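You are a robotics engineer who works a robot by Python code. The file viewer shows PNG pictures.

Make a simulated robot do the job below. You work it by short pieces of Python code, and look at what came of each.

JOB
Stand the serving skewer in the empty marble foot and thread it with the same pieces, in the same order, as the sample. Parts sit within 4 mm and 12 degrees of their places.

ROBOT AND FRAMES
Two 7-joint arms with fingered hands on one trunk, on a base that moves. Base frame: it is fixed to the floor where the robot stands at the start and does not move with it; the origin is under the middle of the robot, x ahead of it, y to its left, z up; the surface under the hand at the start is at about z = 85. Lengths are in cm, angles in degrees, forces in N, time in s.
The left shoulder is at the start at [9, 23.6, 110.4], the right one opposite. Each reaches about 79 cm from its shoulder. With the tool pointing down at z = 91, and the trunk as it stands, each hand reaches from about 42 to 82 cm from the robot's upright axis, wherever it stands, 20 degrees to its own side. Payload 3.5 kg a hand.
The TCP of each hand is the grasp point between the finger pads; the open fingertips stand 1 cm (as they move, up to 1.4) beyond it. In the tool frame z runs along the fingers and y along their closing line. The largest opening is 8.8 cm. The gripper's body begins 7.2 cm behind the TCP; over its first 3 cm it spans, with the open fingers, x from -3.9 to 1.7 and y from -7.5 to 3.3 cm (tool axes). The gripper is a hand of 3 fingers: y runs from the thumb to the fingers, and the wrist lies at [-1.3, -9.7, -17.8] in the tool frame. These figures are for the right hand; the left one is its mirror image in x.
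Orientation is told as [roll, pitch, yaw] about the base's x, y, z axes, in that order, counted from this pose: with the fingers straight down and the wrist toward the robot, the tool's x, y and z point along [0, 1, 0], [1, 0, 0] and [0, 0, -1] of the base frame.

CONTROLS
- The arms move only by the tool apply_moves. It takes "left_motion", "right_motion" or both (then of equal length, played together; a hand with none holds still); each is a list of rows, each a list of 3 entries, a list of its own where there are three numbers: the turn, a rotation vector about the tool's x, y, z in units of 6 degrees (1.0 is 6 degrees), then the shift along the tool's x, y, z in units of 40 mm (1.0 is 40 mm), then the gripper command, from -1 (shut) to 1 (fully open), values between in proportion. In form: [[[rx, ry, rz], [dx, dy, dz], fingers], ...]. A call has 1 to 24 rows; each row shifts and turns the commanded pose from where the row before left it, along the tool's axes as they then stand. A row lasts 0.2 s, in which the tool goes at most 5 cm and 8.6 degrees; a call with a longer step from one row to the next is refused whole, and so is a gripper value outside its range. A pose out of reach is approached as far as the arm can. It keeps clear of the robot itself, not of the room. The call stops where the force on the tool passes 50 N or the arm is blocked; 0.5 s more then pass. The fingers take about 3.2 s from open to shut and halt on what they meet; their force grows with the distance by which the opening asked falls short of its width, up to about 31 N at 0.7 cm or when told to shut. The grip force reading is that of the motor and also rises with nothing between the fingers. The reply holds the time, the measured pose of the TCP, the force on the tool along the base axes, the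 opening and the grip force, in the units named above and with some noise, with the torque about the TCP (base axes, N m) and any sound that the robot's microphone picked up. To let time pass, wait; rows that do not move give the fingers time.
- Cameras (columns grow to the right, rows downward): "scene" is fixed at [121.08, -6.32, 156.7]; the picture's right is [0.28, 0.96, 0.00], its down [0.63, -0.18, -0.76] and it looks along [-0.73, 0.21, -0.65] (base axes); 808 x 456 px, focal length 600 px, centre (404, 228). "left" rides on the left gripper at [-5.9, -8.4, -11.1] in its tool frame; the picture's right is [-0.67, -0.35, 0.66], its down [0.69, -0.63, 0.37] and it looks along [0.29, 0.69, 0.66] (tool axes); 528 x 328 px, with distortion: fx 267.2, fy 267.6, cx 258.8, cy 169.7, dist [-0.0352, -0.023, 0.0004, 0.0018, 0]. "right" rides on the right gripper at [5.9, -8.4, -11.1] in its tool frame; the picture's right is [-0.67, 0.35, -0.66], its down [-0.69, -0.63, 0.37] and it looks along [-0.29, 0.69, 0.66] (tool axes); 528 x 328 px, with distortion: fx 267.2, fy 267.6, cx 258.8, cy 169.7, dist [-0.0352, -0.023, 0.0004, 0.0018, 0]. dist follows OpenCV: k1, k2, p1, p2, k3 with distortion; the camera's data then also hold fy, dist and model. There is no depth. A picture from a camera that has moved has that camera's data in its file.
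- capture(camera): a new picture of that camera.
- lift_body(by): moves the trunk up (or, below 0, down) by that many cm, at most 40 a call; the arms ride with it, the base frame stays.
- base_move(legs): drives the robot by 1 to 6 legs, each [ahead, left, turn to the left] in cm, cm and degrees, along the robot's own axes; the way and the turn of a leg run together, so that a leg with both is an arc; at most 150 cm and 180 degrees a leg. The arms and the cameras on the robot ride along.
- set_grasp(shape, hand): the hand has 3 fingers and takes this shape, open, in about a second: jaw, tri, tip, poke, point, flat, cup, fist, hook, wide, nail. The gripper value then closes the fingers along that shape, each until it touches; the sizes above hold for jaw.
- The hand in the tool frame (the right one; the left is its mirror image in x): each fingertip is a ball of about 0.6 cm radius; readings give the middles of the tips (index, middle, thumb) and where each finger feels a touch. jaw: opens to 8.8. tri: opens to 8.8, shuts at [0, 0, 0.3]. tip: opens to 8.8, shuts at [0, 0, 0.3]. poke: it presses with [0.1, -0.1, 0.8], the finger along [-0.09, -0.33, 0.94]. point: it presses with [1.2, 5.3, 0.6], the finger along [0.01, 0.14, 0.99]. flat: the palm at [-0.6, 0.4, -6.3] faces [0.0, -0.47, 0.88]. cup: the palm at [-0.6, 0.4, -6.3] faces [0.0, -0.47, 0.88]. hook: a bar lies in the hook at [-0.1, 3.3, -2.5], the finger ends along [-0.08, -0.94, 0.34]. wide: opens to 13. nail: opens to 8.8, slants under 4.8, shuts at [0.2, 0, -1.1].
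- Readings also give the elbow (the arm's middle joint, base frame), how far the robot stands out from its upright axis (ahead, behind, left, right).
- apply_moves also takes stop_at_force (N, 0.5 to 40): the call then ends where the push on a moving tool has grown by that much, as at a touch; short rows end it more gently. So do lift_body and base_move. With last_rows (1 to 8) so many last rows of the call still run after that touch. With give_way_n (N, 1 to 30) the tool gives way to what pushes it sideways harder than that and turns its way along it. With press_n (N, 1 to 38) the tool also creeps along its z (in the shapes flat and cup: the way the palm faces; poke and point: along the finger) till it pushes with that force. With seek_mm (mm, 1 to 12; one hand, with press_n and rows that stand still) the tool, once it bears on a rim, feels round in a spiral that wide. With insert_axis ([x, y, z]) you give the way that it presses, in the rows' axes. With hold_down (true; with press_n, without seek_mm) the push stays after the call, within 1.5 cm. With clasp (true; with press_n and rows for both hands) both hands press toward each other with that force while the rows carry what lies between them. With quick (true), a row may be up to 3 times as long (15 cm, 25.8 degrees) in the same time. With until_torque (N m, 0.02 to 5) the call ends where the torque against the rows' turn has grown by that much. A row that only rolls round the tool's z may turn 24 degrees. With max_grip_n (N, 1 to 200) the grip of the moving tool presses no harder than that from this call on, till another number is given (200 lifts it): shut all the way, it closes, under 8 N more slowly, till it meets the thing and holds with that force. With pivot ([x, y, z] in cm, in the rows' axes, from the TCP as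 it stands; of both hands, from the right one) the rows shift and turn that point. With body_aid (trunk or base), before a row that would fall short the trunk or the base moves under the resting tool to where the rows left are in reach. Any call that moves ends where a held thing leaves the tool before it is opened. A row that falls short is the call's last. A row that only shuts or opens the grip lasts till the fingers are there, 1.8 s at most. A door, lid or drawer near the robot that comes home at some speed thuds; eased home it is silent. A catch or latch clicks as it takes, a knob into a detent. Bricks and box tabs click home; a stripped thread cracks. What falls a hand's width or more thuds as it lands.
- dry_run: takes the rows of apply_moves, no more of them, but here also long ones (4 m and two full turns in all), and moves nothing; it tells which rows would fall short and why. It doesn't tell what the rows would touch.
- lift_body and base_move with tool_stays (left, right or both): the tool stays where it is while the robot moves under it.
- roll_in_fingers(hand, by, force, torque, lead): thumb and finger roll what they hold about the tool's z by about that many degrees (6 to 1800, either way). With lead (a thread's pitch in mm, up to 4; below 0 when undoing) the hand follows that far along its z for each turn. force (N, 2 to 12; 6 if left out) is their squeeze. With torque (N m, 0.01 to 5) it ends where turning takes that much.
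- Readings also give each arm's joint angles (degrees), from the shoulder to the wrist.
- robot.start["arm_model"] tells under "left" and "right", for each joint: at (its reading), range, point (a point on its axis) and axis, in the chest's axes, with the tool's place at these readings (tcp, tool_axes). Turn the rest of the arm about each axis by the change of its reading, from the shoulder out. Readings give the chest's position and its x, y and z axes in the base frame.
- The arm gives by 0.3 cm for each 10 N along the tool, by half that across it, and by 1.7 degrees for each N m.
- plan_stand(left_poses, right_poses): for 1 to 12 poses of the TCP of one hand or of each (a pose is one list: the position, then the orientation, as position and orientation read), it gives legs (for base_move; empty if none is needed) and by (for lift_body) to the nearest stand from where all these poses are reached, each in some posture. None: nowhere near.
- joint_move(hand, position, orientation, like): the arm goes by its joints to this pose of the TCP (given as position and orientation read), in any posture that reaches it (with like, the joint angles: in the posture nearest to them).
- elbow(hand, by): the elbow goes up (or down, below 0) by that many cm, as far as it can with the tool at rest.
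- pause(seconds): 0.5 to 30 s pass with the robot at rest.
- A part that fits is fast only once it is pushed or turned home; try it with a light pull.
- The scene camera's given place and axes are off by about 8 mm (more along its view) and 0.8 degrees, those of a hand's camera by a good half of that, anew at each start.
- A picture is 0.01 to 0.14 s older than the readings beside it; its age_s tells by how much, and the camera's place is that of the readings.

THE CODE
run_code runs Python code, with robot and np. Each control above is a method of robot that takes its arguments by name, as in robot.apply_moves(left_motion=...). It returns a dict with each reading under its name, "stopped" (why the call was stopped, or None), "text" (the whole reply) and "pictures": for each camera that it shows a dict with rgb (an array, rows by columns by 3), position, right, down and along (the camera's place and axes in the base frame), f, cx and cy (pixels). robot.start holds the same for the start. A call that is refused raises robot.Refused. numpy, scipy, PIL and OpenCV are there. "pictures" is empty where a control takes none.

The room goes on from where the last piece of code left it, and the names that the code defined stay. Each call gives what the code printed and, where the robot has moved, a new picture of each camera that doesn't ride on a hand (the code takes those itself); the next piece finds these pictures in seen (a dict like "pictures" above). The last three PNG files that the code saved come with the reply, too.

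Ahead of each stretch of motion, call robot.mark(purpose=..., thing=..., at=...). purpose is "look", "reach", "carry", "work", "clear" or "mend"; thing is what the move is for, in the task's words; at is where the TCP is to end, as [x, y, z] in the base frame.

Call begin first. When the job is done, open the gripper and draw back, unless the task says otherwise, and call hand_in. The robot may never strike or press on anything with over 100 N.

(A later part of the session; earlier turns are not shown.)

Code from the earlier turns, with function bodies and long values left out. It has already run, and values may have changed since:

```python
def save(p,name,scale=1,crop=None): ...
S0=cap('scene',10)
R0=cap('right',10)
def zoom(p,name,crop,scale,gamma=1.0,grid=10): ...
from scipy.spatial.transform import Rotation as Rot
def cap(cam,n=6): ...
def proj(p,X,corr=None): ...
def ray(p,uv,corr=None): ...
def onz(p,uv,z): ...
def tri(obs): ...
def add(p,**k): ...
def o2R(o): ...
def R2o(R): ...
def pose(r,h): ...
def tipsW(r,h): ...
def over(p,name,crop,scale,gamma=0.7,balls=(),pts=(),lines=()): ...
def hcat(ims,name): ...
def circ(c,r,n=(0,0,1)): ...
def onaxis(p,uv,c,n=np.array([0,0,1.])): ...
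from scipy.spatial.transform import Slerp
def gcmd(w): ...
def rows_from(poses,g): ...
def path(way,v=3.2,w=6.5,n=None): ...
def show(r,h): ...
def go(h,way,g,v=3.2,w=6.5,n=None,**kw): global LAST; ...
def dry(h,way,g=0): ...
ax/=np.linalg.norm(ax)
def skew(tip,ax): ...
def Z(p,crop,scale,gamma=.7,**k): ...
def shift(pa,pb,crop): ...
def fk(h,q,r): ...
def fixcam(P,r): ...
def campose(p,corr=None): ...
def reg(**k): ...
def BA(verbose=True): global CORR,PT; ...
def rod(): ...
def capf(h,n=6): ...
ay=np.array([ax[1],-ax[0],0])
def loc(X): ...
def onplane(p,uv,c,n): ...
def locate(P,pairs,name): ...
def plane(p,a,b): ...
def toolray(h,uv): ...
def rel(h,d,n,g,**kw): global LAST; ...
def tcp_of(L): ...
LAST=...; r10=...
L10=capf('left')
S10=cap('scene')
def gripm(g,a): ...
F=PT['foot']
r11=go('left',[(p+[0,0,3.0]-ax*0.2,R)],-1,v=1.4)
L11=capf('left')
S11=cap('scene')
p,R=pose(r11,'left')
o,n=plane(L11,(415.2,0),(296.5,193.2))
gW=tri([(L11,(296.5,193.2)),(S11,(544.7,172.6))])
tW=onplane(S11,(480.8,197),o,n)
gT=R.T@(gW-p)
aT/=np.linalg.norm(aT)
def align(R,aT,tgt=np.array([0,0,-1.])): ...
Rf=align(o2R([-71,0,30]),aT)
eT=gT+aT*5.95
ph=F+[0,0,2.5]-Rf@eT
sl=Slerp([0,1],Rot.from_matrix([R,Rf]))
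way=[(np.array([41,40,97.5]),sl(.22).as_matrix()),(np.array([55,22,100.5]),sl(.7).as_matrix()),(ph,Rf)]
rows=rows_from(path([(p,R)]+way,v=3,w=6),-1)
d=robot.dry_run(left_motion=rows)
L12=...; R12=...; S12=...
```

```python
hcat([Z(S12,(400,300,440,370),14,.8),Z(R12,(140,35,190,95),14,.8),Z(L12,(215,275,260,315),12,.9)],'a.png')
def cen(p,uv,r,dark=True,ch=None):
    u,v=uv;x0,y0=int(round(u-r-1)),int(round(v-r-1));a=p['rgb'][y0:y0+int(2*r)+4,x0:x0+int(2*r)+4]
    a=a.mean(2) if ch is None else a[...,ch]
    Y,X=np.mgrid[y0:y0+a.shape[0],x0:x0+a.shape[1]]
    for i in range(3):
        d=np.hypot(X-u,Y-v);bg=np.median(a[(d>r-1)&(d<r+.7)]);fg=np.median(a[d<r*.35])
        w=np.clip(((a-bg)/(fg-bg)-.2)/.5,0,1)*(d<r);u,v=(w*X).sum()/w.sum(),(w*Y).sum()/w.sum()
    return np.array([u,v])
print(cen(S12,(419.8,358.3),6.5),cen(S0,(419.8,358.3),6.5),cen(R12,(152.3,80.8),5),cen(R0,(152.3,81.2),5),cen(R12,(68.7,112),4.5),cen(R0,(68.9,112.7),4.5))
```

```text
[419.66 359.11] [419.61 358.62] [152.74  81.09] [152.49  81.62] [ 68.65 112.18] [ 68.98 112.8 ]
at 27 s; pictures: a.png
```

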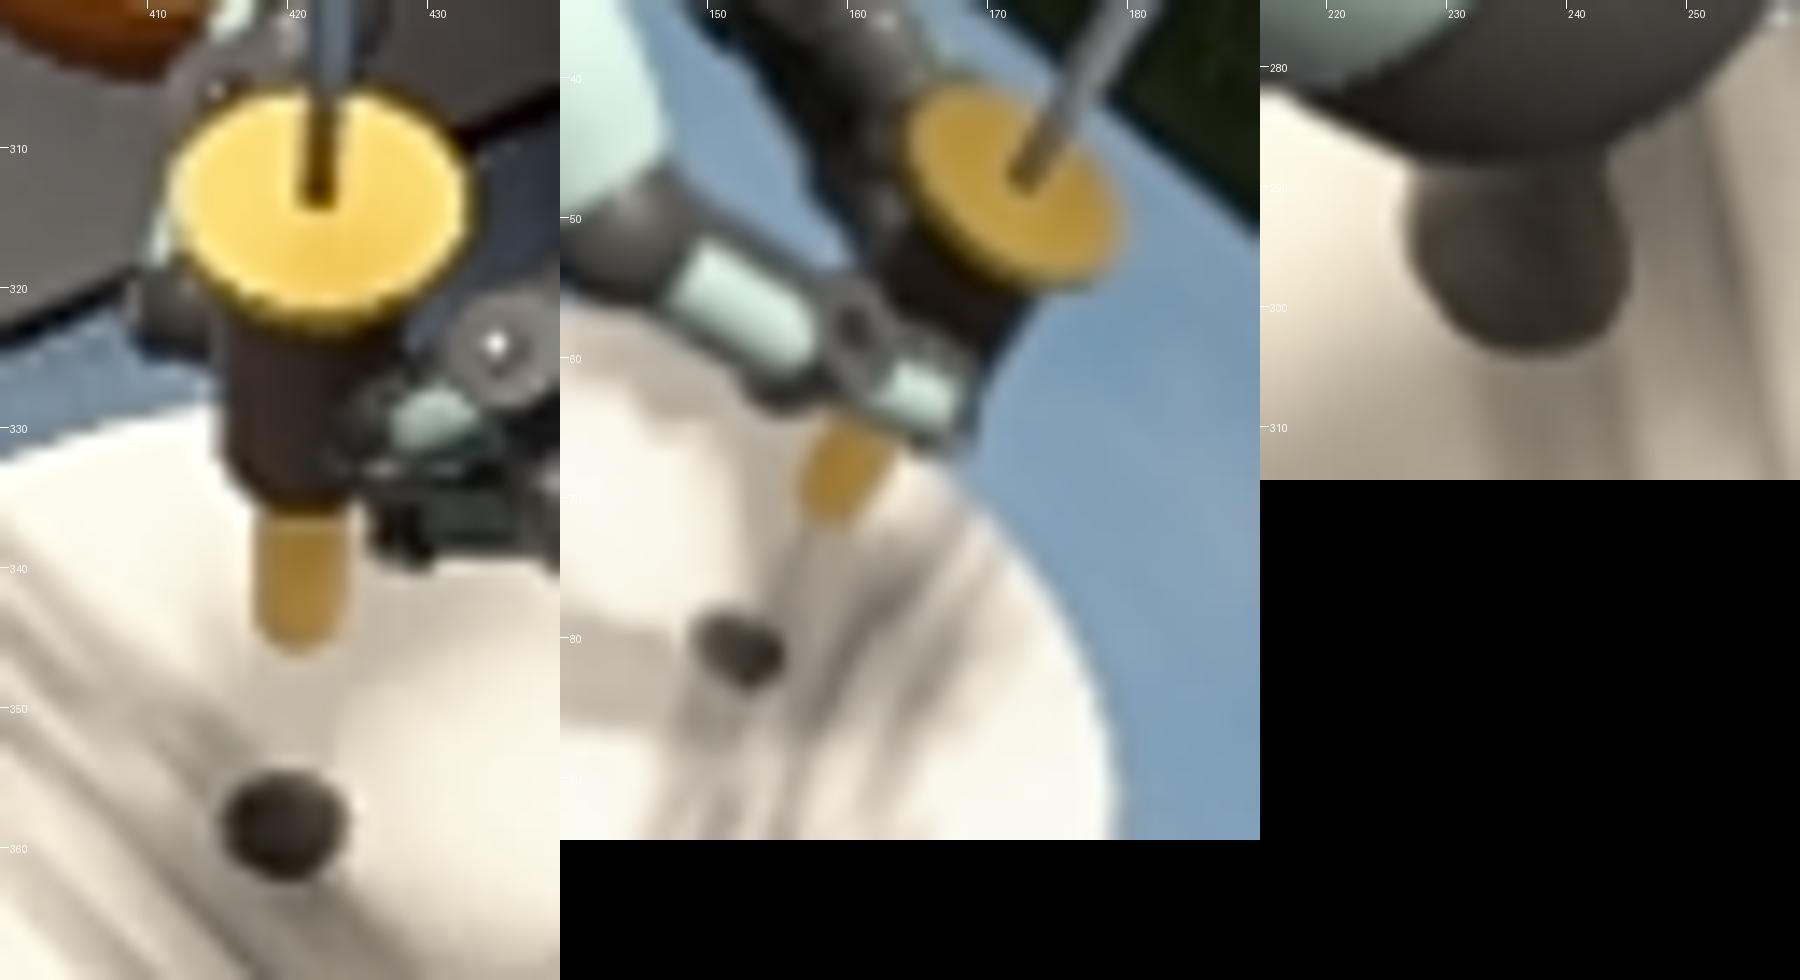

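```python
reg(L12=L12,R12=R12)
add(S12,g12=(422.2,313.4),e12=(420.8,343.5))
add(R12,g12=(172.3,47.0),e12=(158.9,70.7),foot=(152.2,80.7),orange=(68.6,112.1),B=(159.8,148.2),tom=cen(R12,(131.6,168.6),3.8,ch=0),mush=cen(R12,(83.6,186.6),5),zuc=cen(R12,(33.7,150.4),5.5))
add(L12,g12=(295,192),foot=(235.8,294.8))
BA(['g12','e12','foot','zuc','mush','tom','lemon'])
F=PT['foot']
o1,n1=plane(R12,(202,-.5),(172.3,47));o2,n2=plane(L12,(405.5,0),(295,192));o3,n3=plane(S12,(426.3,222.3),(422.2,313.4))
print(n1,n2,n3)
a=np.linalg.svd(np.array([n1,n2,n3]))[2][-1];a*=np.sign(a[2]);print('axis deg',np.degrees(a[:2]),np.array([n1,n2,n3])@a*57)
print(onplane(S12,(426.3,222.3),o1,n1),onplane(S12,(426.3,222.3),o2,n2))
print('off',PT['e12']-F,PT['g12']-F)
```

```text
cost 23.31528695535159
scene [ 0.54  0.07  0.06  0.25 -0.24  0.37] [0.26 0.25 0.2  0.16 0.16 0.11]
left [-0.39 -0.05  0.42 -0.18 -0.04  0.36] [0.1  0.14 0.1  0.16 0.18 0.15]
right [-0.15  0.   -0.22 -0.22 -0.08  0.07] [0.19 0.19 0.2  0.21 0.22 0.19]
L0 [ 0.05 -0.02  0.01  0.03 -0.01 -0.11] [0.09 0.09 0.09 0.11 0.11 0.09]
R0 [ 0.02 -0.03  0.01 -0.02 -0.01 -0.03] [0.1  0.1  0.1  0.11 0.11 0.1 ]
L1 [-0.08  0.06 -0.21 -0.02  0.11  0.05] [0.06 0.06 0.08 0.11 0.12 0.08]
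L2 [ 0.06 -0.01  0.08  0.01 -0.03  0.02] [0.06 0.06 0.07 0.11 0.1  0.08]
L3 [ 0.02  0.09  0.01  0.    0.01 -0.06] [0.06 0.06 0.07 0.11 0.11 0.08]
L4 [-0.07  0.01  0.02  0.02  0.01 -0.01] [0.06 0.06 0.07 0.11 0.11 0.08]
L8 [-0.02 -0.03  0.07  0.   -0.1   0.11] [0.06 0.06 0.07 0.11 0.11 0.09]
L12 [ 0.05  0.01  0.09  0.01 -0.02  0.  ] [0.11 0.11 0.11 0.12 0.12 0.12]
R12 [-0.04  0.05 -0.01  0.03  0.04  0.  ] [0.1  0.1  0.1  0.11 0.11 0.1 ]
foot [72.2  10.2  89.16] [0.13 0.08 0.12] [0.19, 0.11, 0.14, 0.15, 0.04]
lemon [52.71 23.94 87.38] [0.13 0.09 0.13] [0.0, 0.0]
zuc [49.25 11.67 87.99] [0.14 0.08 0.14] [0.15, 0.03, 0.14]
mush [49.7   4.   88.36] [0.14 0.09 0.13] [0.25, 0.15, 0.06]
tom [56.09  1.27 89.08] [0.14 0.09 0.13] [0.06, 0.08, 0.07]
g12 [72.08 10.48 98.2 ] [0.14 0.08 0.12] [0.21, 0.27, 0.06]
e12 [72.16 10.26 92.26] [0.14 0.09 0.14] [0.3, 0.36]
[-0.3   0.95 -0.02] [ 0.28  0.96 -0.02] [-0.33 -0.94  0.02]
axis deg [-0.59  1.31] [ 0. -0. -0.]
[ 71.86  10.82 113.21] [ 71.45  10.96 112.84]
off [-0.04  0.06  3.1 ] [-0.11  0.27  9.05]
at 27 s; pictures: none, as the robot has not moved
```

```python
p,R=pose(LAST,'left')
e=PT['g12']-a*5.95;e=(e+PT['e12'])/2
aT=R.T@(-a);eT=R.T@(e-p);Rf=align(R,aT)
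r13=go('left',[(F+[0,0,0.5]-Rf@eT,Rf)],-1,v=0.8,stop_at_force=4)
S13=cap('scene',10);R13=capf('right',10);L13=capf('left')
hcat([Z(S13,(400,310,440,370),14,.8),Z(R13,(140,35,190,95),14,.8),Z(L13,(205,170,325,310),6,.9)],'a.png')
print(shift(R12,R13,(20,90,140,210)))
```

```text
stopped: None t 28.9
{'position': [72.55, 10.09, 93.09], 'orientation': [-69.1, -1.5, 30.0], 'ft_force': [-0.1, -0.1, -0.4], 'ft_torque': [0.01, -0.02, 0.05], 'grip_width': 1.27, 'finger_force': 10.1, 'shape': 'jaw', 'fingertips': [[-0.47, 1.24, 0.27], [0.92, 1.42, 0.4], [0.18, -1.23, 0.25]], 'touch': [[-0.37, 0.93, 0.25], [0.89, 0.9, 0.47], [0.03, -0.86, 0.21]], 'joint angles': [59.6, 40.3, -41.4, 82.5, 26.5, -35.6, 128.8], 'elbow': [32.28, 36.98, 96.1]}
{"left joints allow a turn about the tool's z of": [90.0, -110.0], 'trunk travel left (down, up)': [-18.1, 27.3], 'robot x, y, heading': [0.09, 0.11, -0.2], 'chest position': [3.3, 0.05, 110.18]}
target [72.46 10.29 93.07] [-68.57  -1.35  29.97]
(0.998, array([-0.02,  0.  ]))
at 29 s; pictures: scene, a.png
```

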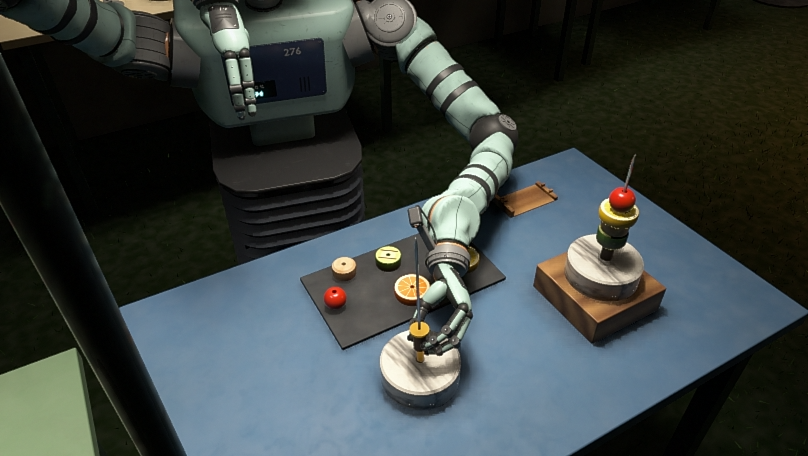

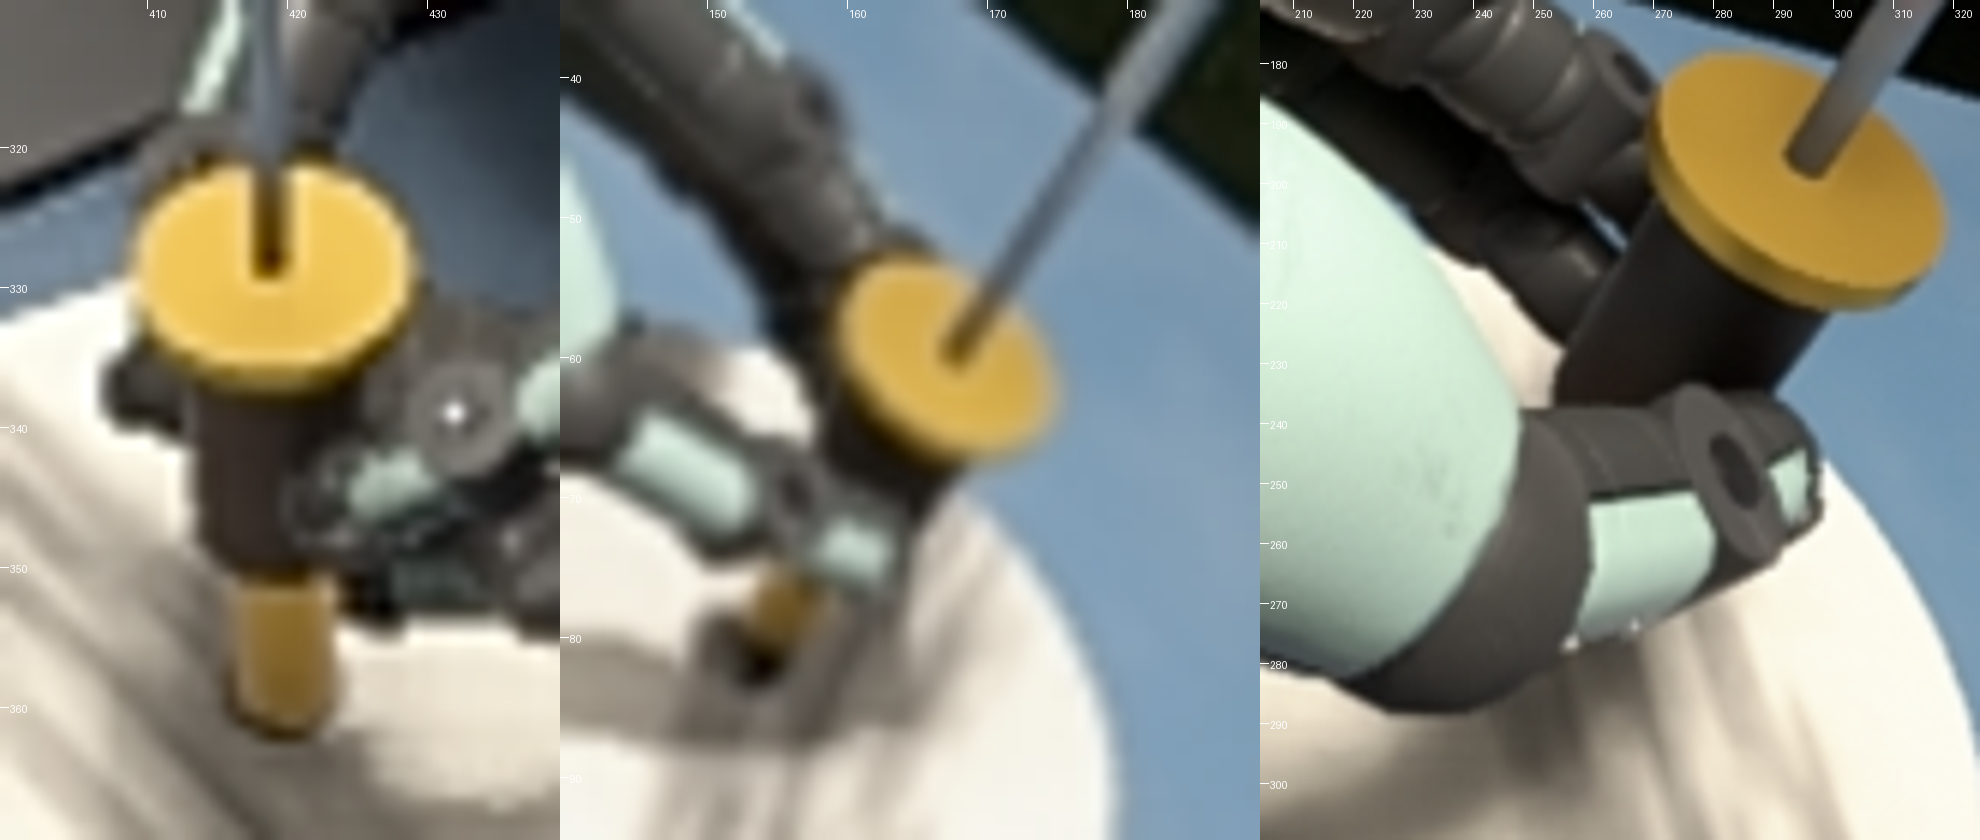

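```python
for k in('position','right','down','along','id'):R13[k]=R12[k]
g=tri([(S13,(418.8,328.4)),(R13,(167.5,59.7))]);e=tri([(S13,(420.1,358.7)),(R13,(154.9,79.3))]);print(g-F,e-F)
def ridge(p,row,u0,hw=6):
    a=p['rgb'][row,int(u0-hw):int(u0+hw+1)].mean(1);w=np.abs(a-np.linspace(a[0],a[-1],len(a)));w=np.clip(w/w.max()/.6,0,1);w[w<.3]=0
    return ((np.arange(len(a))+int(u0-hw))*w).sum()/w.sum()
uR=ridge(R13,3,206,9);uL=ridge(L13,3,416,20);print(uR,uL)
o1,n1=plane(R13,(uR,3),(167.5,59.7));o2,n2=plane(L13,(uL,3),(295.7,196.5));o3,n3=plane(S13,(416.5,236),(418.8,328.4))
a=np.linalg.svd(np.array([n1,n2,n3]))[2][-1];a*=np.sign(a[2]);print('axis deg',np.degrees(a[:2]),np.array([n1,n2,n3])@a*57)
print(g-a*5.95-F, tri([(S13,(418.8,328.4)),(L13,(295.7,196.5))])-F)
hcat([Z(S13,(390,220,450,370),6,.8),Z(R13,(140,0,230,95),6,.8),Z(L13,(250,0,450,220),3,.9)],'a.png')
```

```text
[-0.03 -0.19  6.35] [ 0.37 -0.12  0.39]
206.00716488927617 420.6236435372868
axis deg [-3.29 -0.75] [0.02 0.22 0.24]
[ 0.31 -0.11  0.41] [-0.12 -0.22  6.24]
at 29 s; pictures: a.png
```

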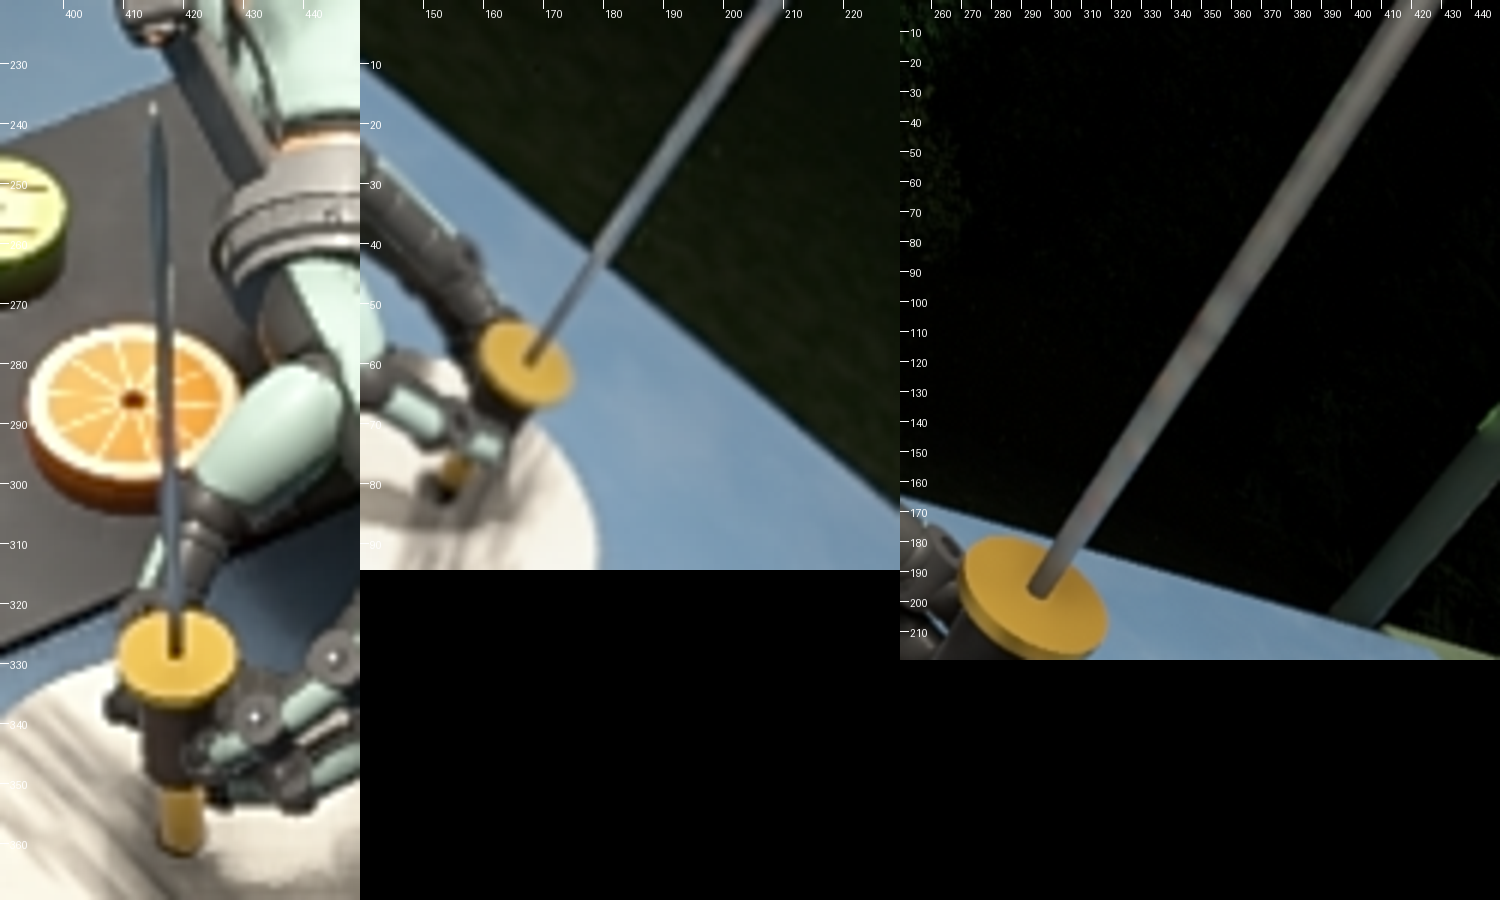

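```python
p,R=pose(LAST,'left')
a=np.array([np.radians(-3.3),np.radians(-0.9),1]);a/=np.linalg.norm(a);e=F+[0.31,-0.12,0.39]
aT=R.T@(-a);eT=R.T@(e-p);Rf=align(R,aT);p1=F+[0,0,0.3]-Rf@eT
P=path([(p,R),(p1,Rf)],n=2)+[(p1-[0,0,z],Rf) for z in (0.1,0.35,0.7,1.1,1.5,1.9,2.25,2.55,2.75)]
r14=LAST=robot.apply_moves(left_motion=rows_from(P,-1),stop_at_force=4);show(LAST,'left');print(P[-1][0])
S14=cap('scene',10);R14=capf('right',10);L14=capf('left')
hcat([Z(S14,(390,235,450,385),6,.8),Z(R14,(130,0,220,110),8,.8),Z(L14,(200,0,450,328),3,.9)],'a.png')
```

```text
stopped: stopped in row 11 (left hand): the force on the tool changed by as much as was asked; the commanded pose now lies on the row's line, as far along as the tool got t 32.0
{'position': [72.48, 10.35, 90.56], 'orientation': [-67.8, 1.7, 30.1], 'ft_force': [-0.6, 0.5, 1.3], 'ft_torque': [0.02, -0.02, 0.01], 'grip_width': 1.29, 'finger_force': 9.6, 'shape': 'jaw', 'fingertips': [[-0.47, 1.24, 0.27], [0.96, 1.24, 0.32], [0.04, -1.3, 0.17]], 'touch': [[-0.5, 0.95, 0.18], [0.99, 0.89, 0.59], [0.05, -0.88, 0.19]], 'joint angles': [59.7, 40.3, -43.8, 80.2, 28.9, -34.5, 129.0], 'elbow': [32.25, 37.12, 95.98]}
{"left joints allow a turn about the tool's z of": [90.0, -100.0], 'trunk travel left (down, up)': [-18.1, 27.3], 'robot x, y, heading': [0.09, 0.11, -0.2], 'chest position': [3.29, 0.05, 110.17], 'stopped in row 11 (left hand)': "the force on the tool changed by as much as was asked; the commanded pose now lies on the row's line, as far along as the tool got"}
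[72.44 10.27 90.24]
at 32 s; pictures: scene, a.png
```

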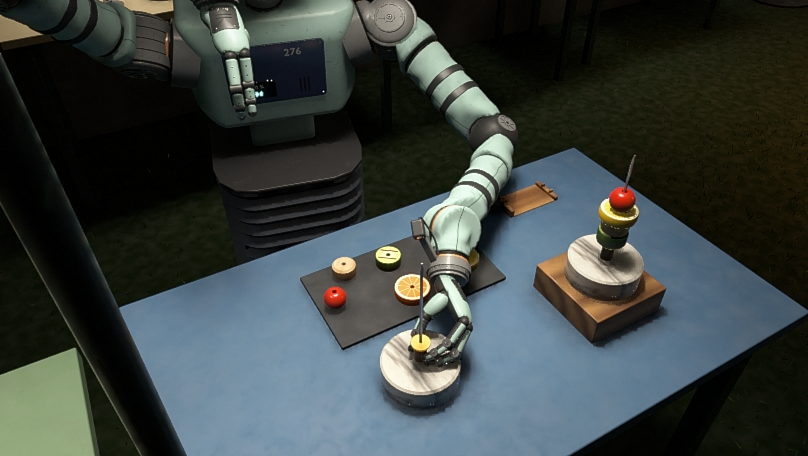

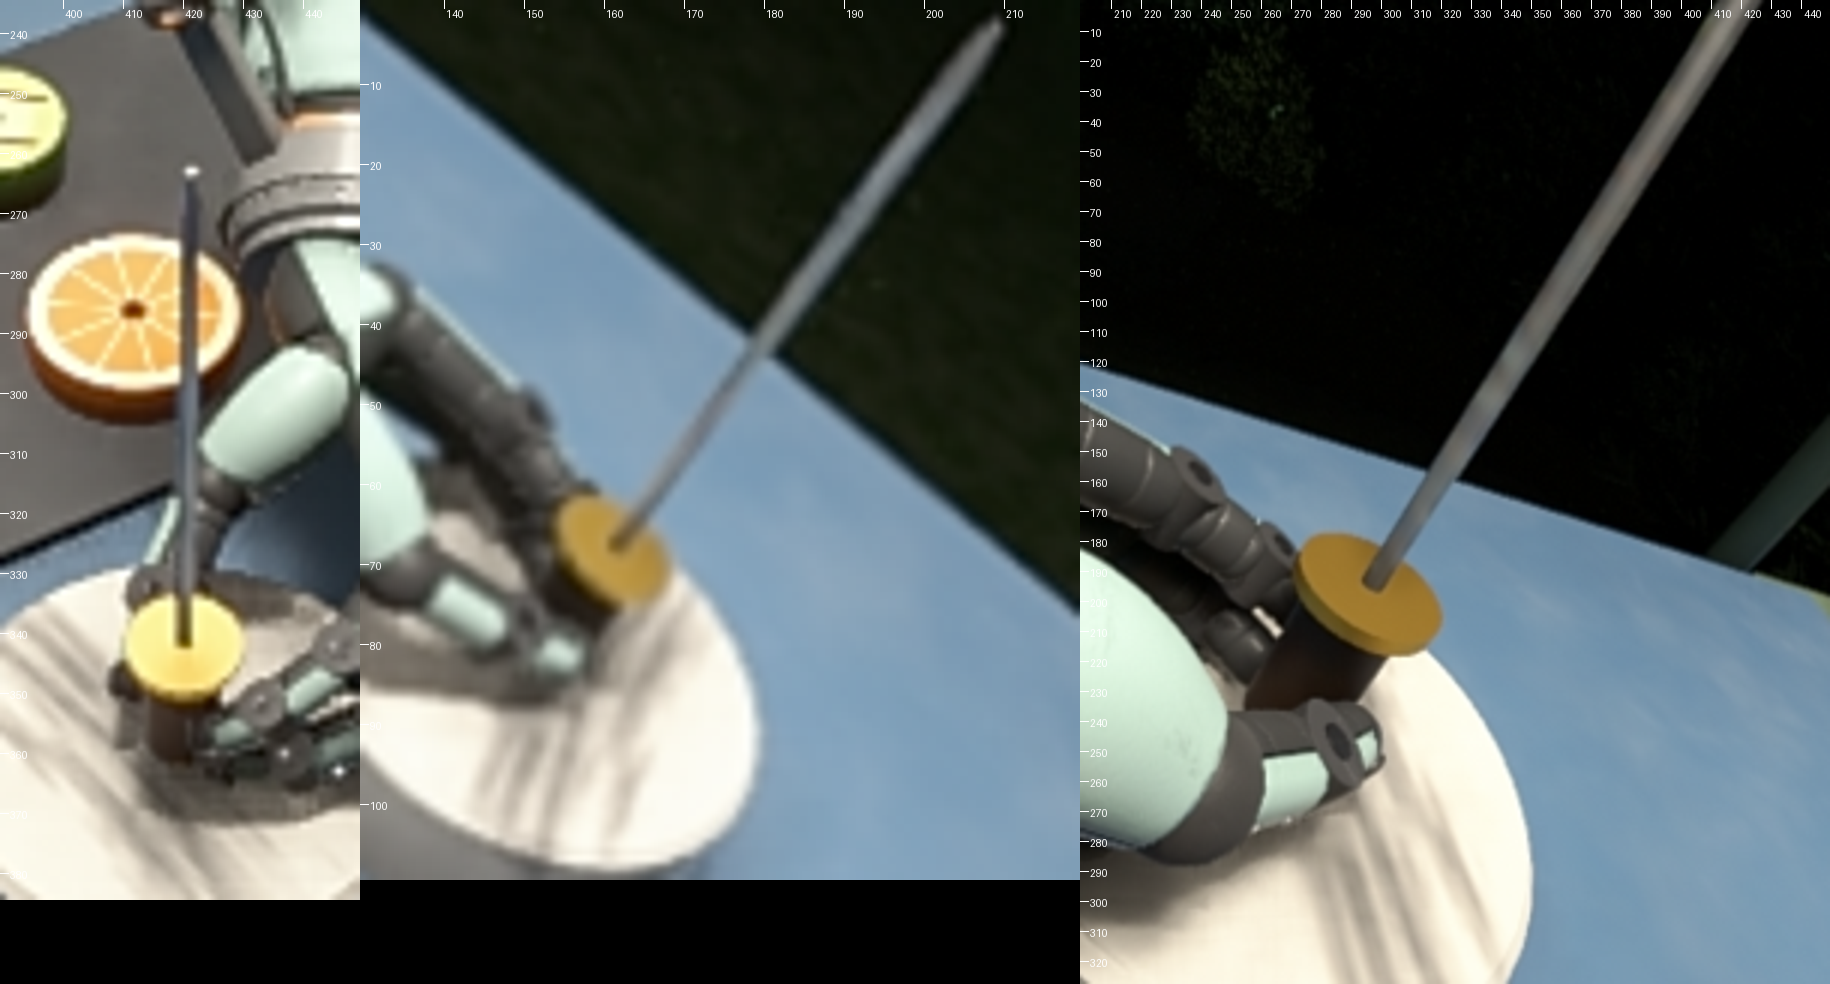

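```python
def asR(P):
    print('R shift',shift(R12,P,(20,90,140,210)))
    for k in('position','right','down','along','id'):P[k]=R12[k]
    return P
asR(R14)
print('guard',tri([(S14,(420.2,341.5)),(R14,(161.5,67.8))])-F,'tip',tri([(S14,(421.4,262.5)),(R14,(209.5,1.7))])-F)
p,R=pose(LAST,'left')
robot.mark(purpose='clear',thing='serving skewer',at=p.tolist())
up=(R.T@[0,0,0.15/4]).tolist()
r15=LAST=robot.apply_moves(left_motion=[[[0,0,0],[0,0,0],gcmd(4.0)],[[0,0,0],up,gcmd(4.0)],[[0,0,0],up,gcmd(4.0)]]);show(LAST,'left')
S15=cap('scene',10);R15=asR(capf('right',10));L15=capf('left')
hcat([Z(S15,(390,235,450,385),6,.8),Z(R15,(130,0,220,110),8,.8),Z(L15,(200,0,450,328),3,.9)],'a.png')
```

```text
R shift (0.998, array([-0.01,  0.05]))
guard [ 0.17 -0.05  3.84] tip [ 0.71 -0.23 18.97]
stopped: None t 34.1
{'position': [72.35, 10.52, 90.66], 'orientation': [-67.9, 1.6, 30.1], 'ft_force': [1.2, 0.3, 3.0], 'ft_torque': [-0.01, -0.14, 0.0], 'grip_width': 4.14, 'finger_force': 0.0, 'shape': 'jaw', 'fingertips': [[-0.5, 2.53, 0.37], [0.94, 3.02, 0.39], [0.01, -2.73, 0.39]], 'touch': [None, [1.3, 3.07, 1.0], None], 'joint angles': [59.7, 40.5, -43.7, 80.3, 29.0, -34.5, 128.9], 'elbow': [32.1, 37.47, 96.1]}
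{"left joints allow a turn about the tool's z of": [90.0, -110.0], 'trunk travel left (down, up)': [-18.1, 27.3], 'robot x, y, heading': [0.09, 0.11, -0.2], 'chest position': [3.27, 0.06, 110.18]}
R shift (0.997, array([ 0.12, -0.02]))
at 34 s; pictures: scene, a.png
```

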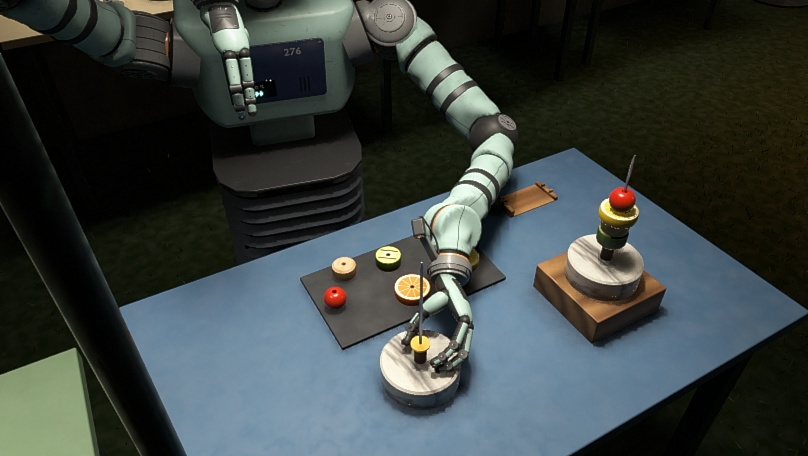

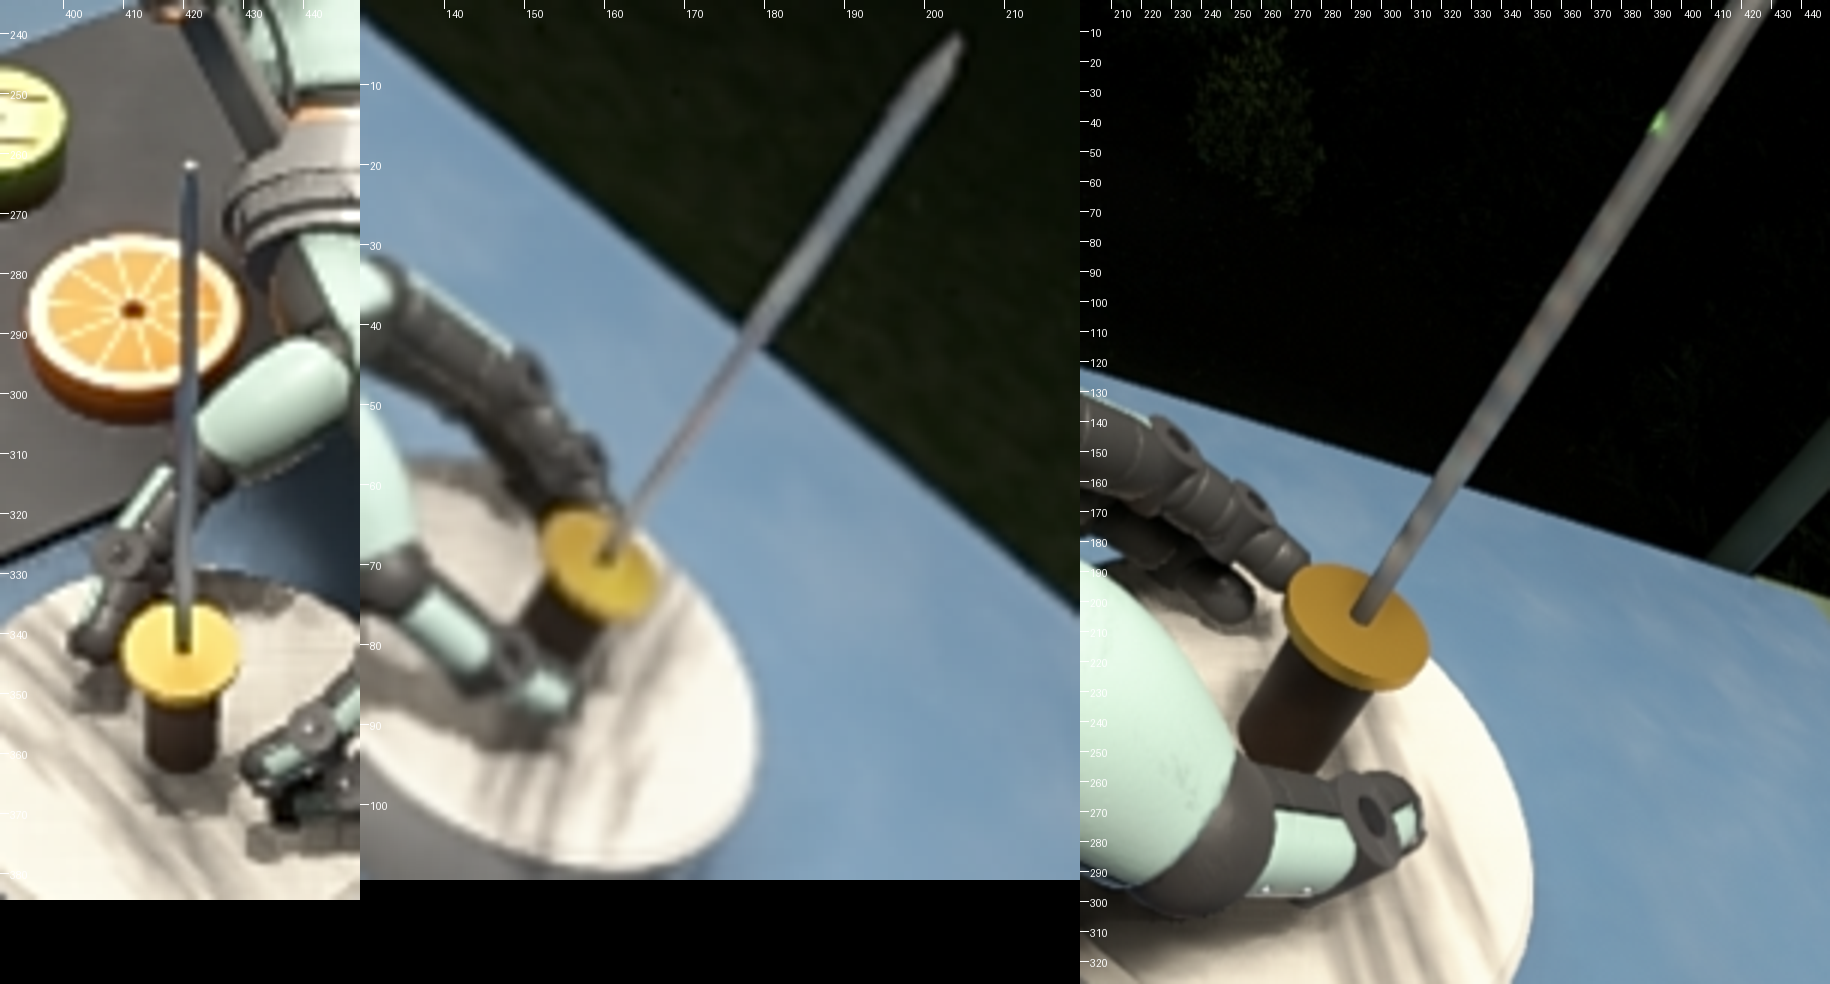

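```python
print('guard',tri([(S15,(419.9,342.6)),(R15,(159.9,69.5))])-F,'tip',tri([(S15,(421.2,261.5)),(R15,(204.4,3.8))])-F)
ZB=np.mean([PT[k][2] for k in 'ABCD']);print('board',ZB,[PT[k][2]-ZB for k in('zuc','mush','lemon','tom')])
Rp=o2R([-30,0,42])
def gpose(c,hz,R,dx=0.12):
    hx=R[:,0].copy();hx[2]=0;hx/=np.linalg.norm(hx)
    tips=np.array([[-.5,0,.3],[.92,0,.3],[0,0,.3]])@R.T
    off=(0.25*(tips[0]+tips[1])+0.5*tips[2])@hx
    return np.array([c[0],c[1],ZB+hz])-hx*off
G=gpose(PT['zuc'],1.58,Rp);print(G)
p,R=pose(LAST,'left')
sl=Slerp([0,1],Rot.from_matrix([R,Rp]))
way=[(p-R[:,2]*1.0+[0,0,0.7],R),(p-R[:,2]*5+[0,0,1.3],sl(.1).as_matrix()),(np.array([60,15.5,96.]),sl(.6).as_matrix()),(G+[0,0,5],Rp)]
top=F+[0,0,21.5]
d=dry('left',way+[(G,Rp),(G+[2,0,8],Rp),(top,Rp),(F+[0,0,5],Rp)])
if 'every row is in reach' in d['text']:
    robot.mark(purpose='reach',thing='zucchini slice',at=G.tolist())
    n=len(path([(p,R)]+way,2.4,5))-1
    r16=go('left',way,[gcmd(4.1)]*2+[gcmd(6.2)]*(n-2),v=2.4,w=5)
    S16=cap('scene',10);R16=capf('right',10);L16=capf('left')
    Z(L16,(0,0,528,328),3,.9,pts=[PT[k] for k in('zuc','mush','tom','orange','foot','A','B')]).save('a.png')
    hcat([Z(S16,(390,245,450,375),8,.8),Z(R16,(130,0,220,110),9,.8)],'b.png')
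```

```text
guard [ 0.01 -0.03  3.42] tip [ 0.06 -0.02 18.51]
board 85.79101785871738 [np.float64(2.203329865879212), np.float64(2.5652216022299683), np.float64(1.5939187268559607), np.float64(3.2842618556642407)]
[49.21 11.71 87.37]
every row is in reach
left fingertips at the last pose, as now bent (base frame): [[74.6, 11.3, 94.2], [74.0, 12.5, 93.4], [70.3, 8.1, 94.0]]
stopped: None t 37.4
{'position': [49.09, 11.6, 92.57], 'orientation': [-30.0, 0.2, 41.7], 'ft_force': [0.5, -0.2, 1.1], 'ft_torque': [-0.02, 0.01, -0.01], 'grip_width': 6.31, 'finger_force': 0.1, 'shape': 'jaw', 'fingertips': [[-0.47, 3.72, 0.4], [0.96, 3.71, 0.27], [-0.01, -3.84, 0.28]], 'joint angles': [52.9, 38.3, -36.8, 133.2, 79.7, -149.2, 173.0], 'elbow': [29.87, 37.07, 93.54]}
{"left joints allow a turn about the tool's z of": [100.0, 0.0], 'trunk travel left (down, up)': [-18.1, 27.3], 'robot x, y, heading': [0.09, 0.11, -0.2], 'chest position': [3.24, 0.06, 110.2]}
target [49.21 11.71 92.37] [-30.   0.  42.]
at 37 s; pictures: scene, a.png, b.png
```

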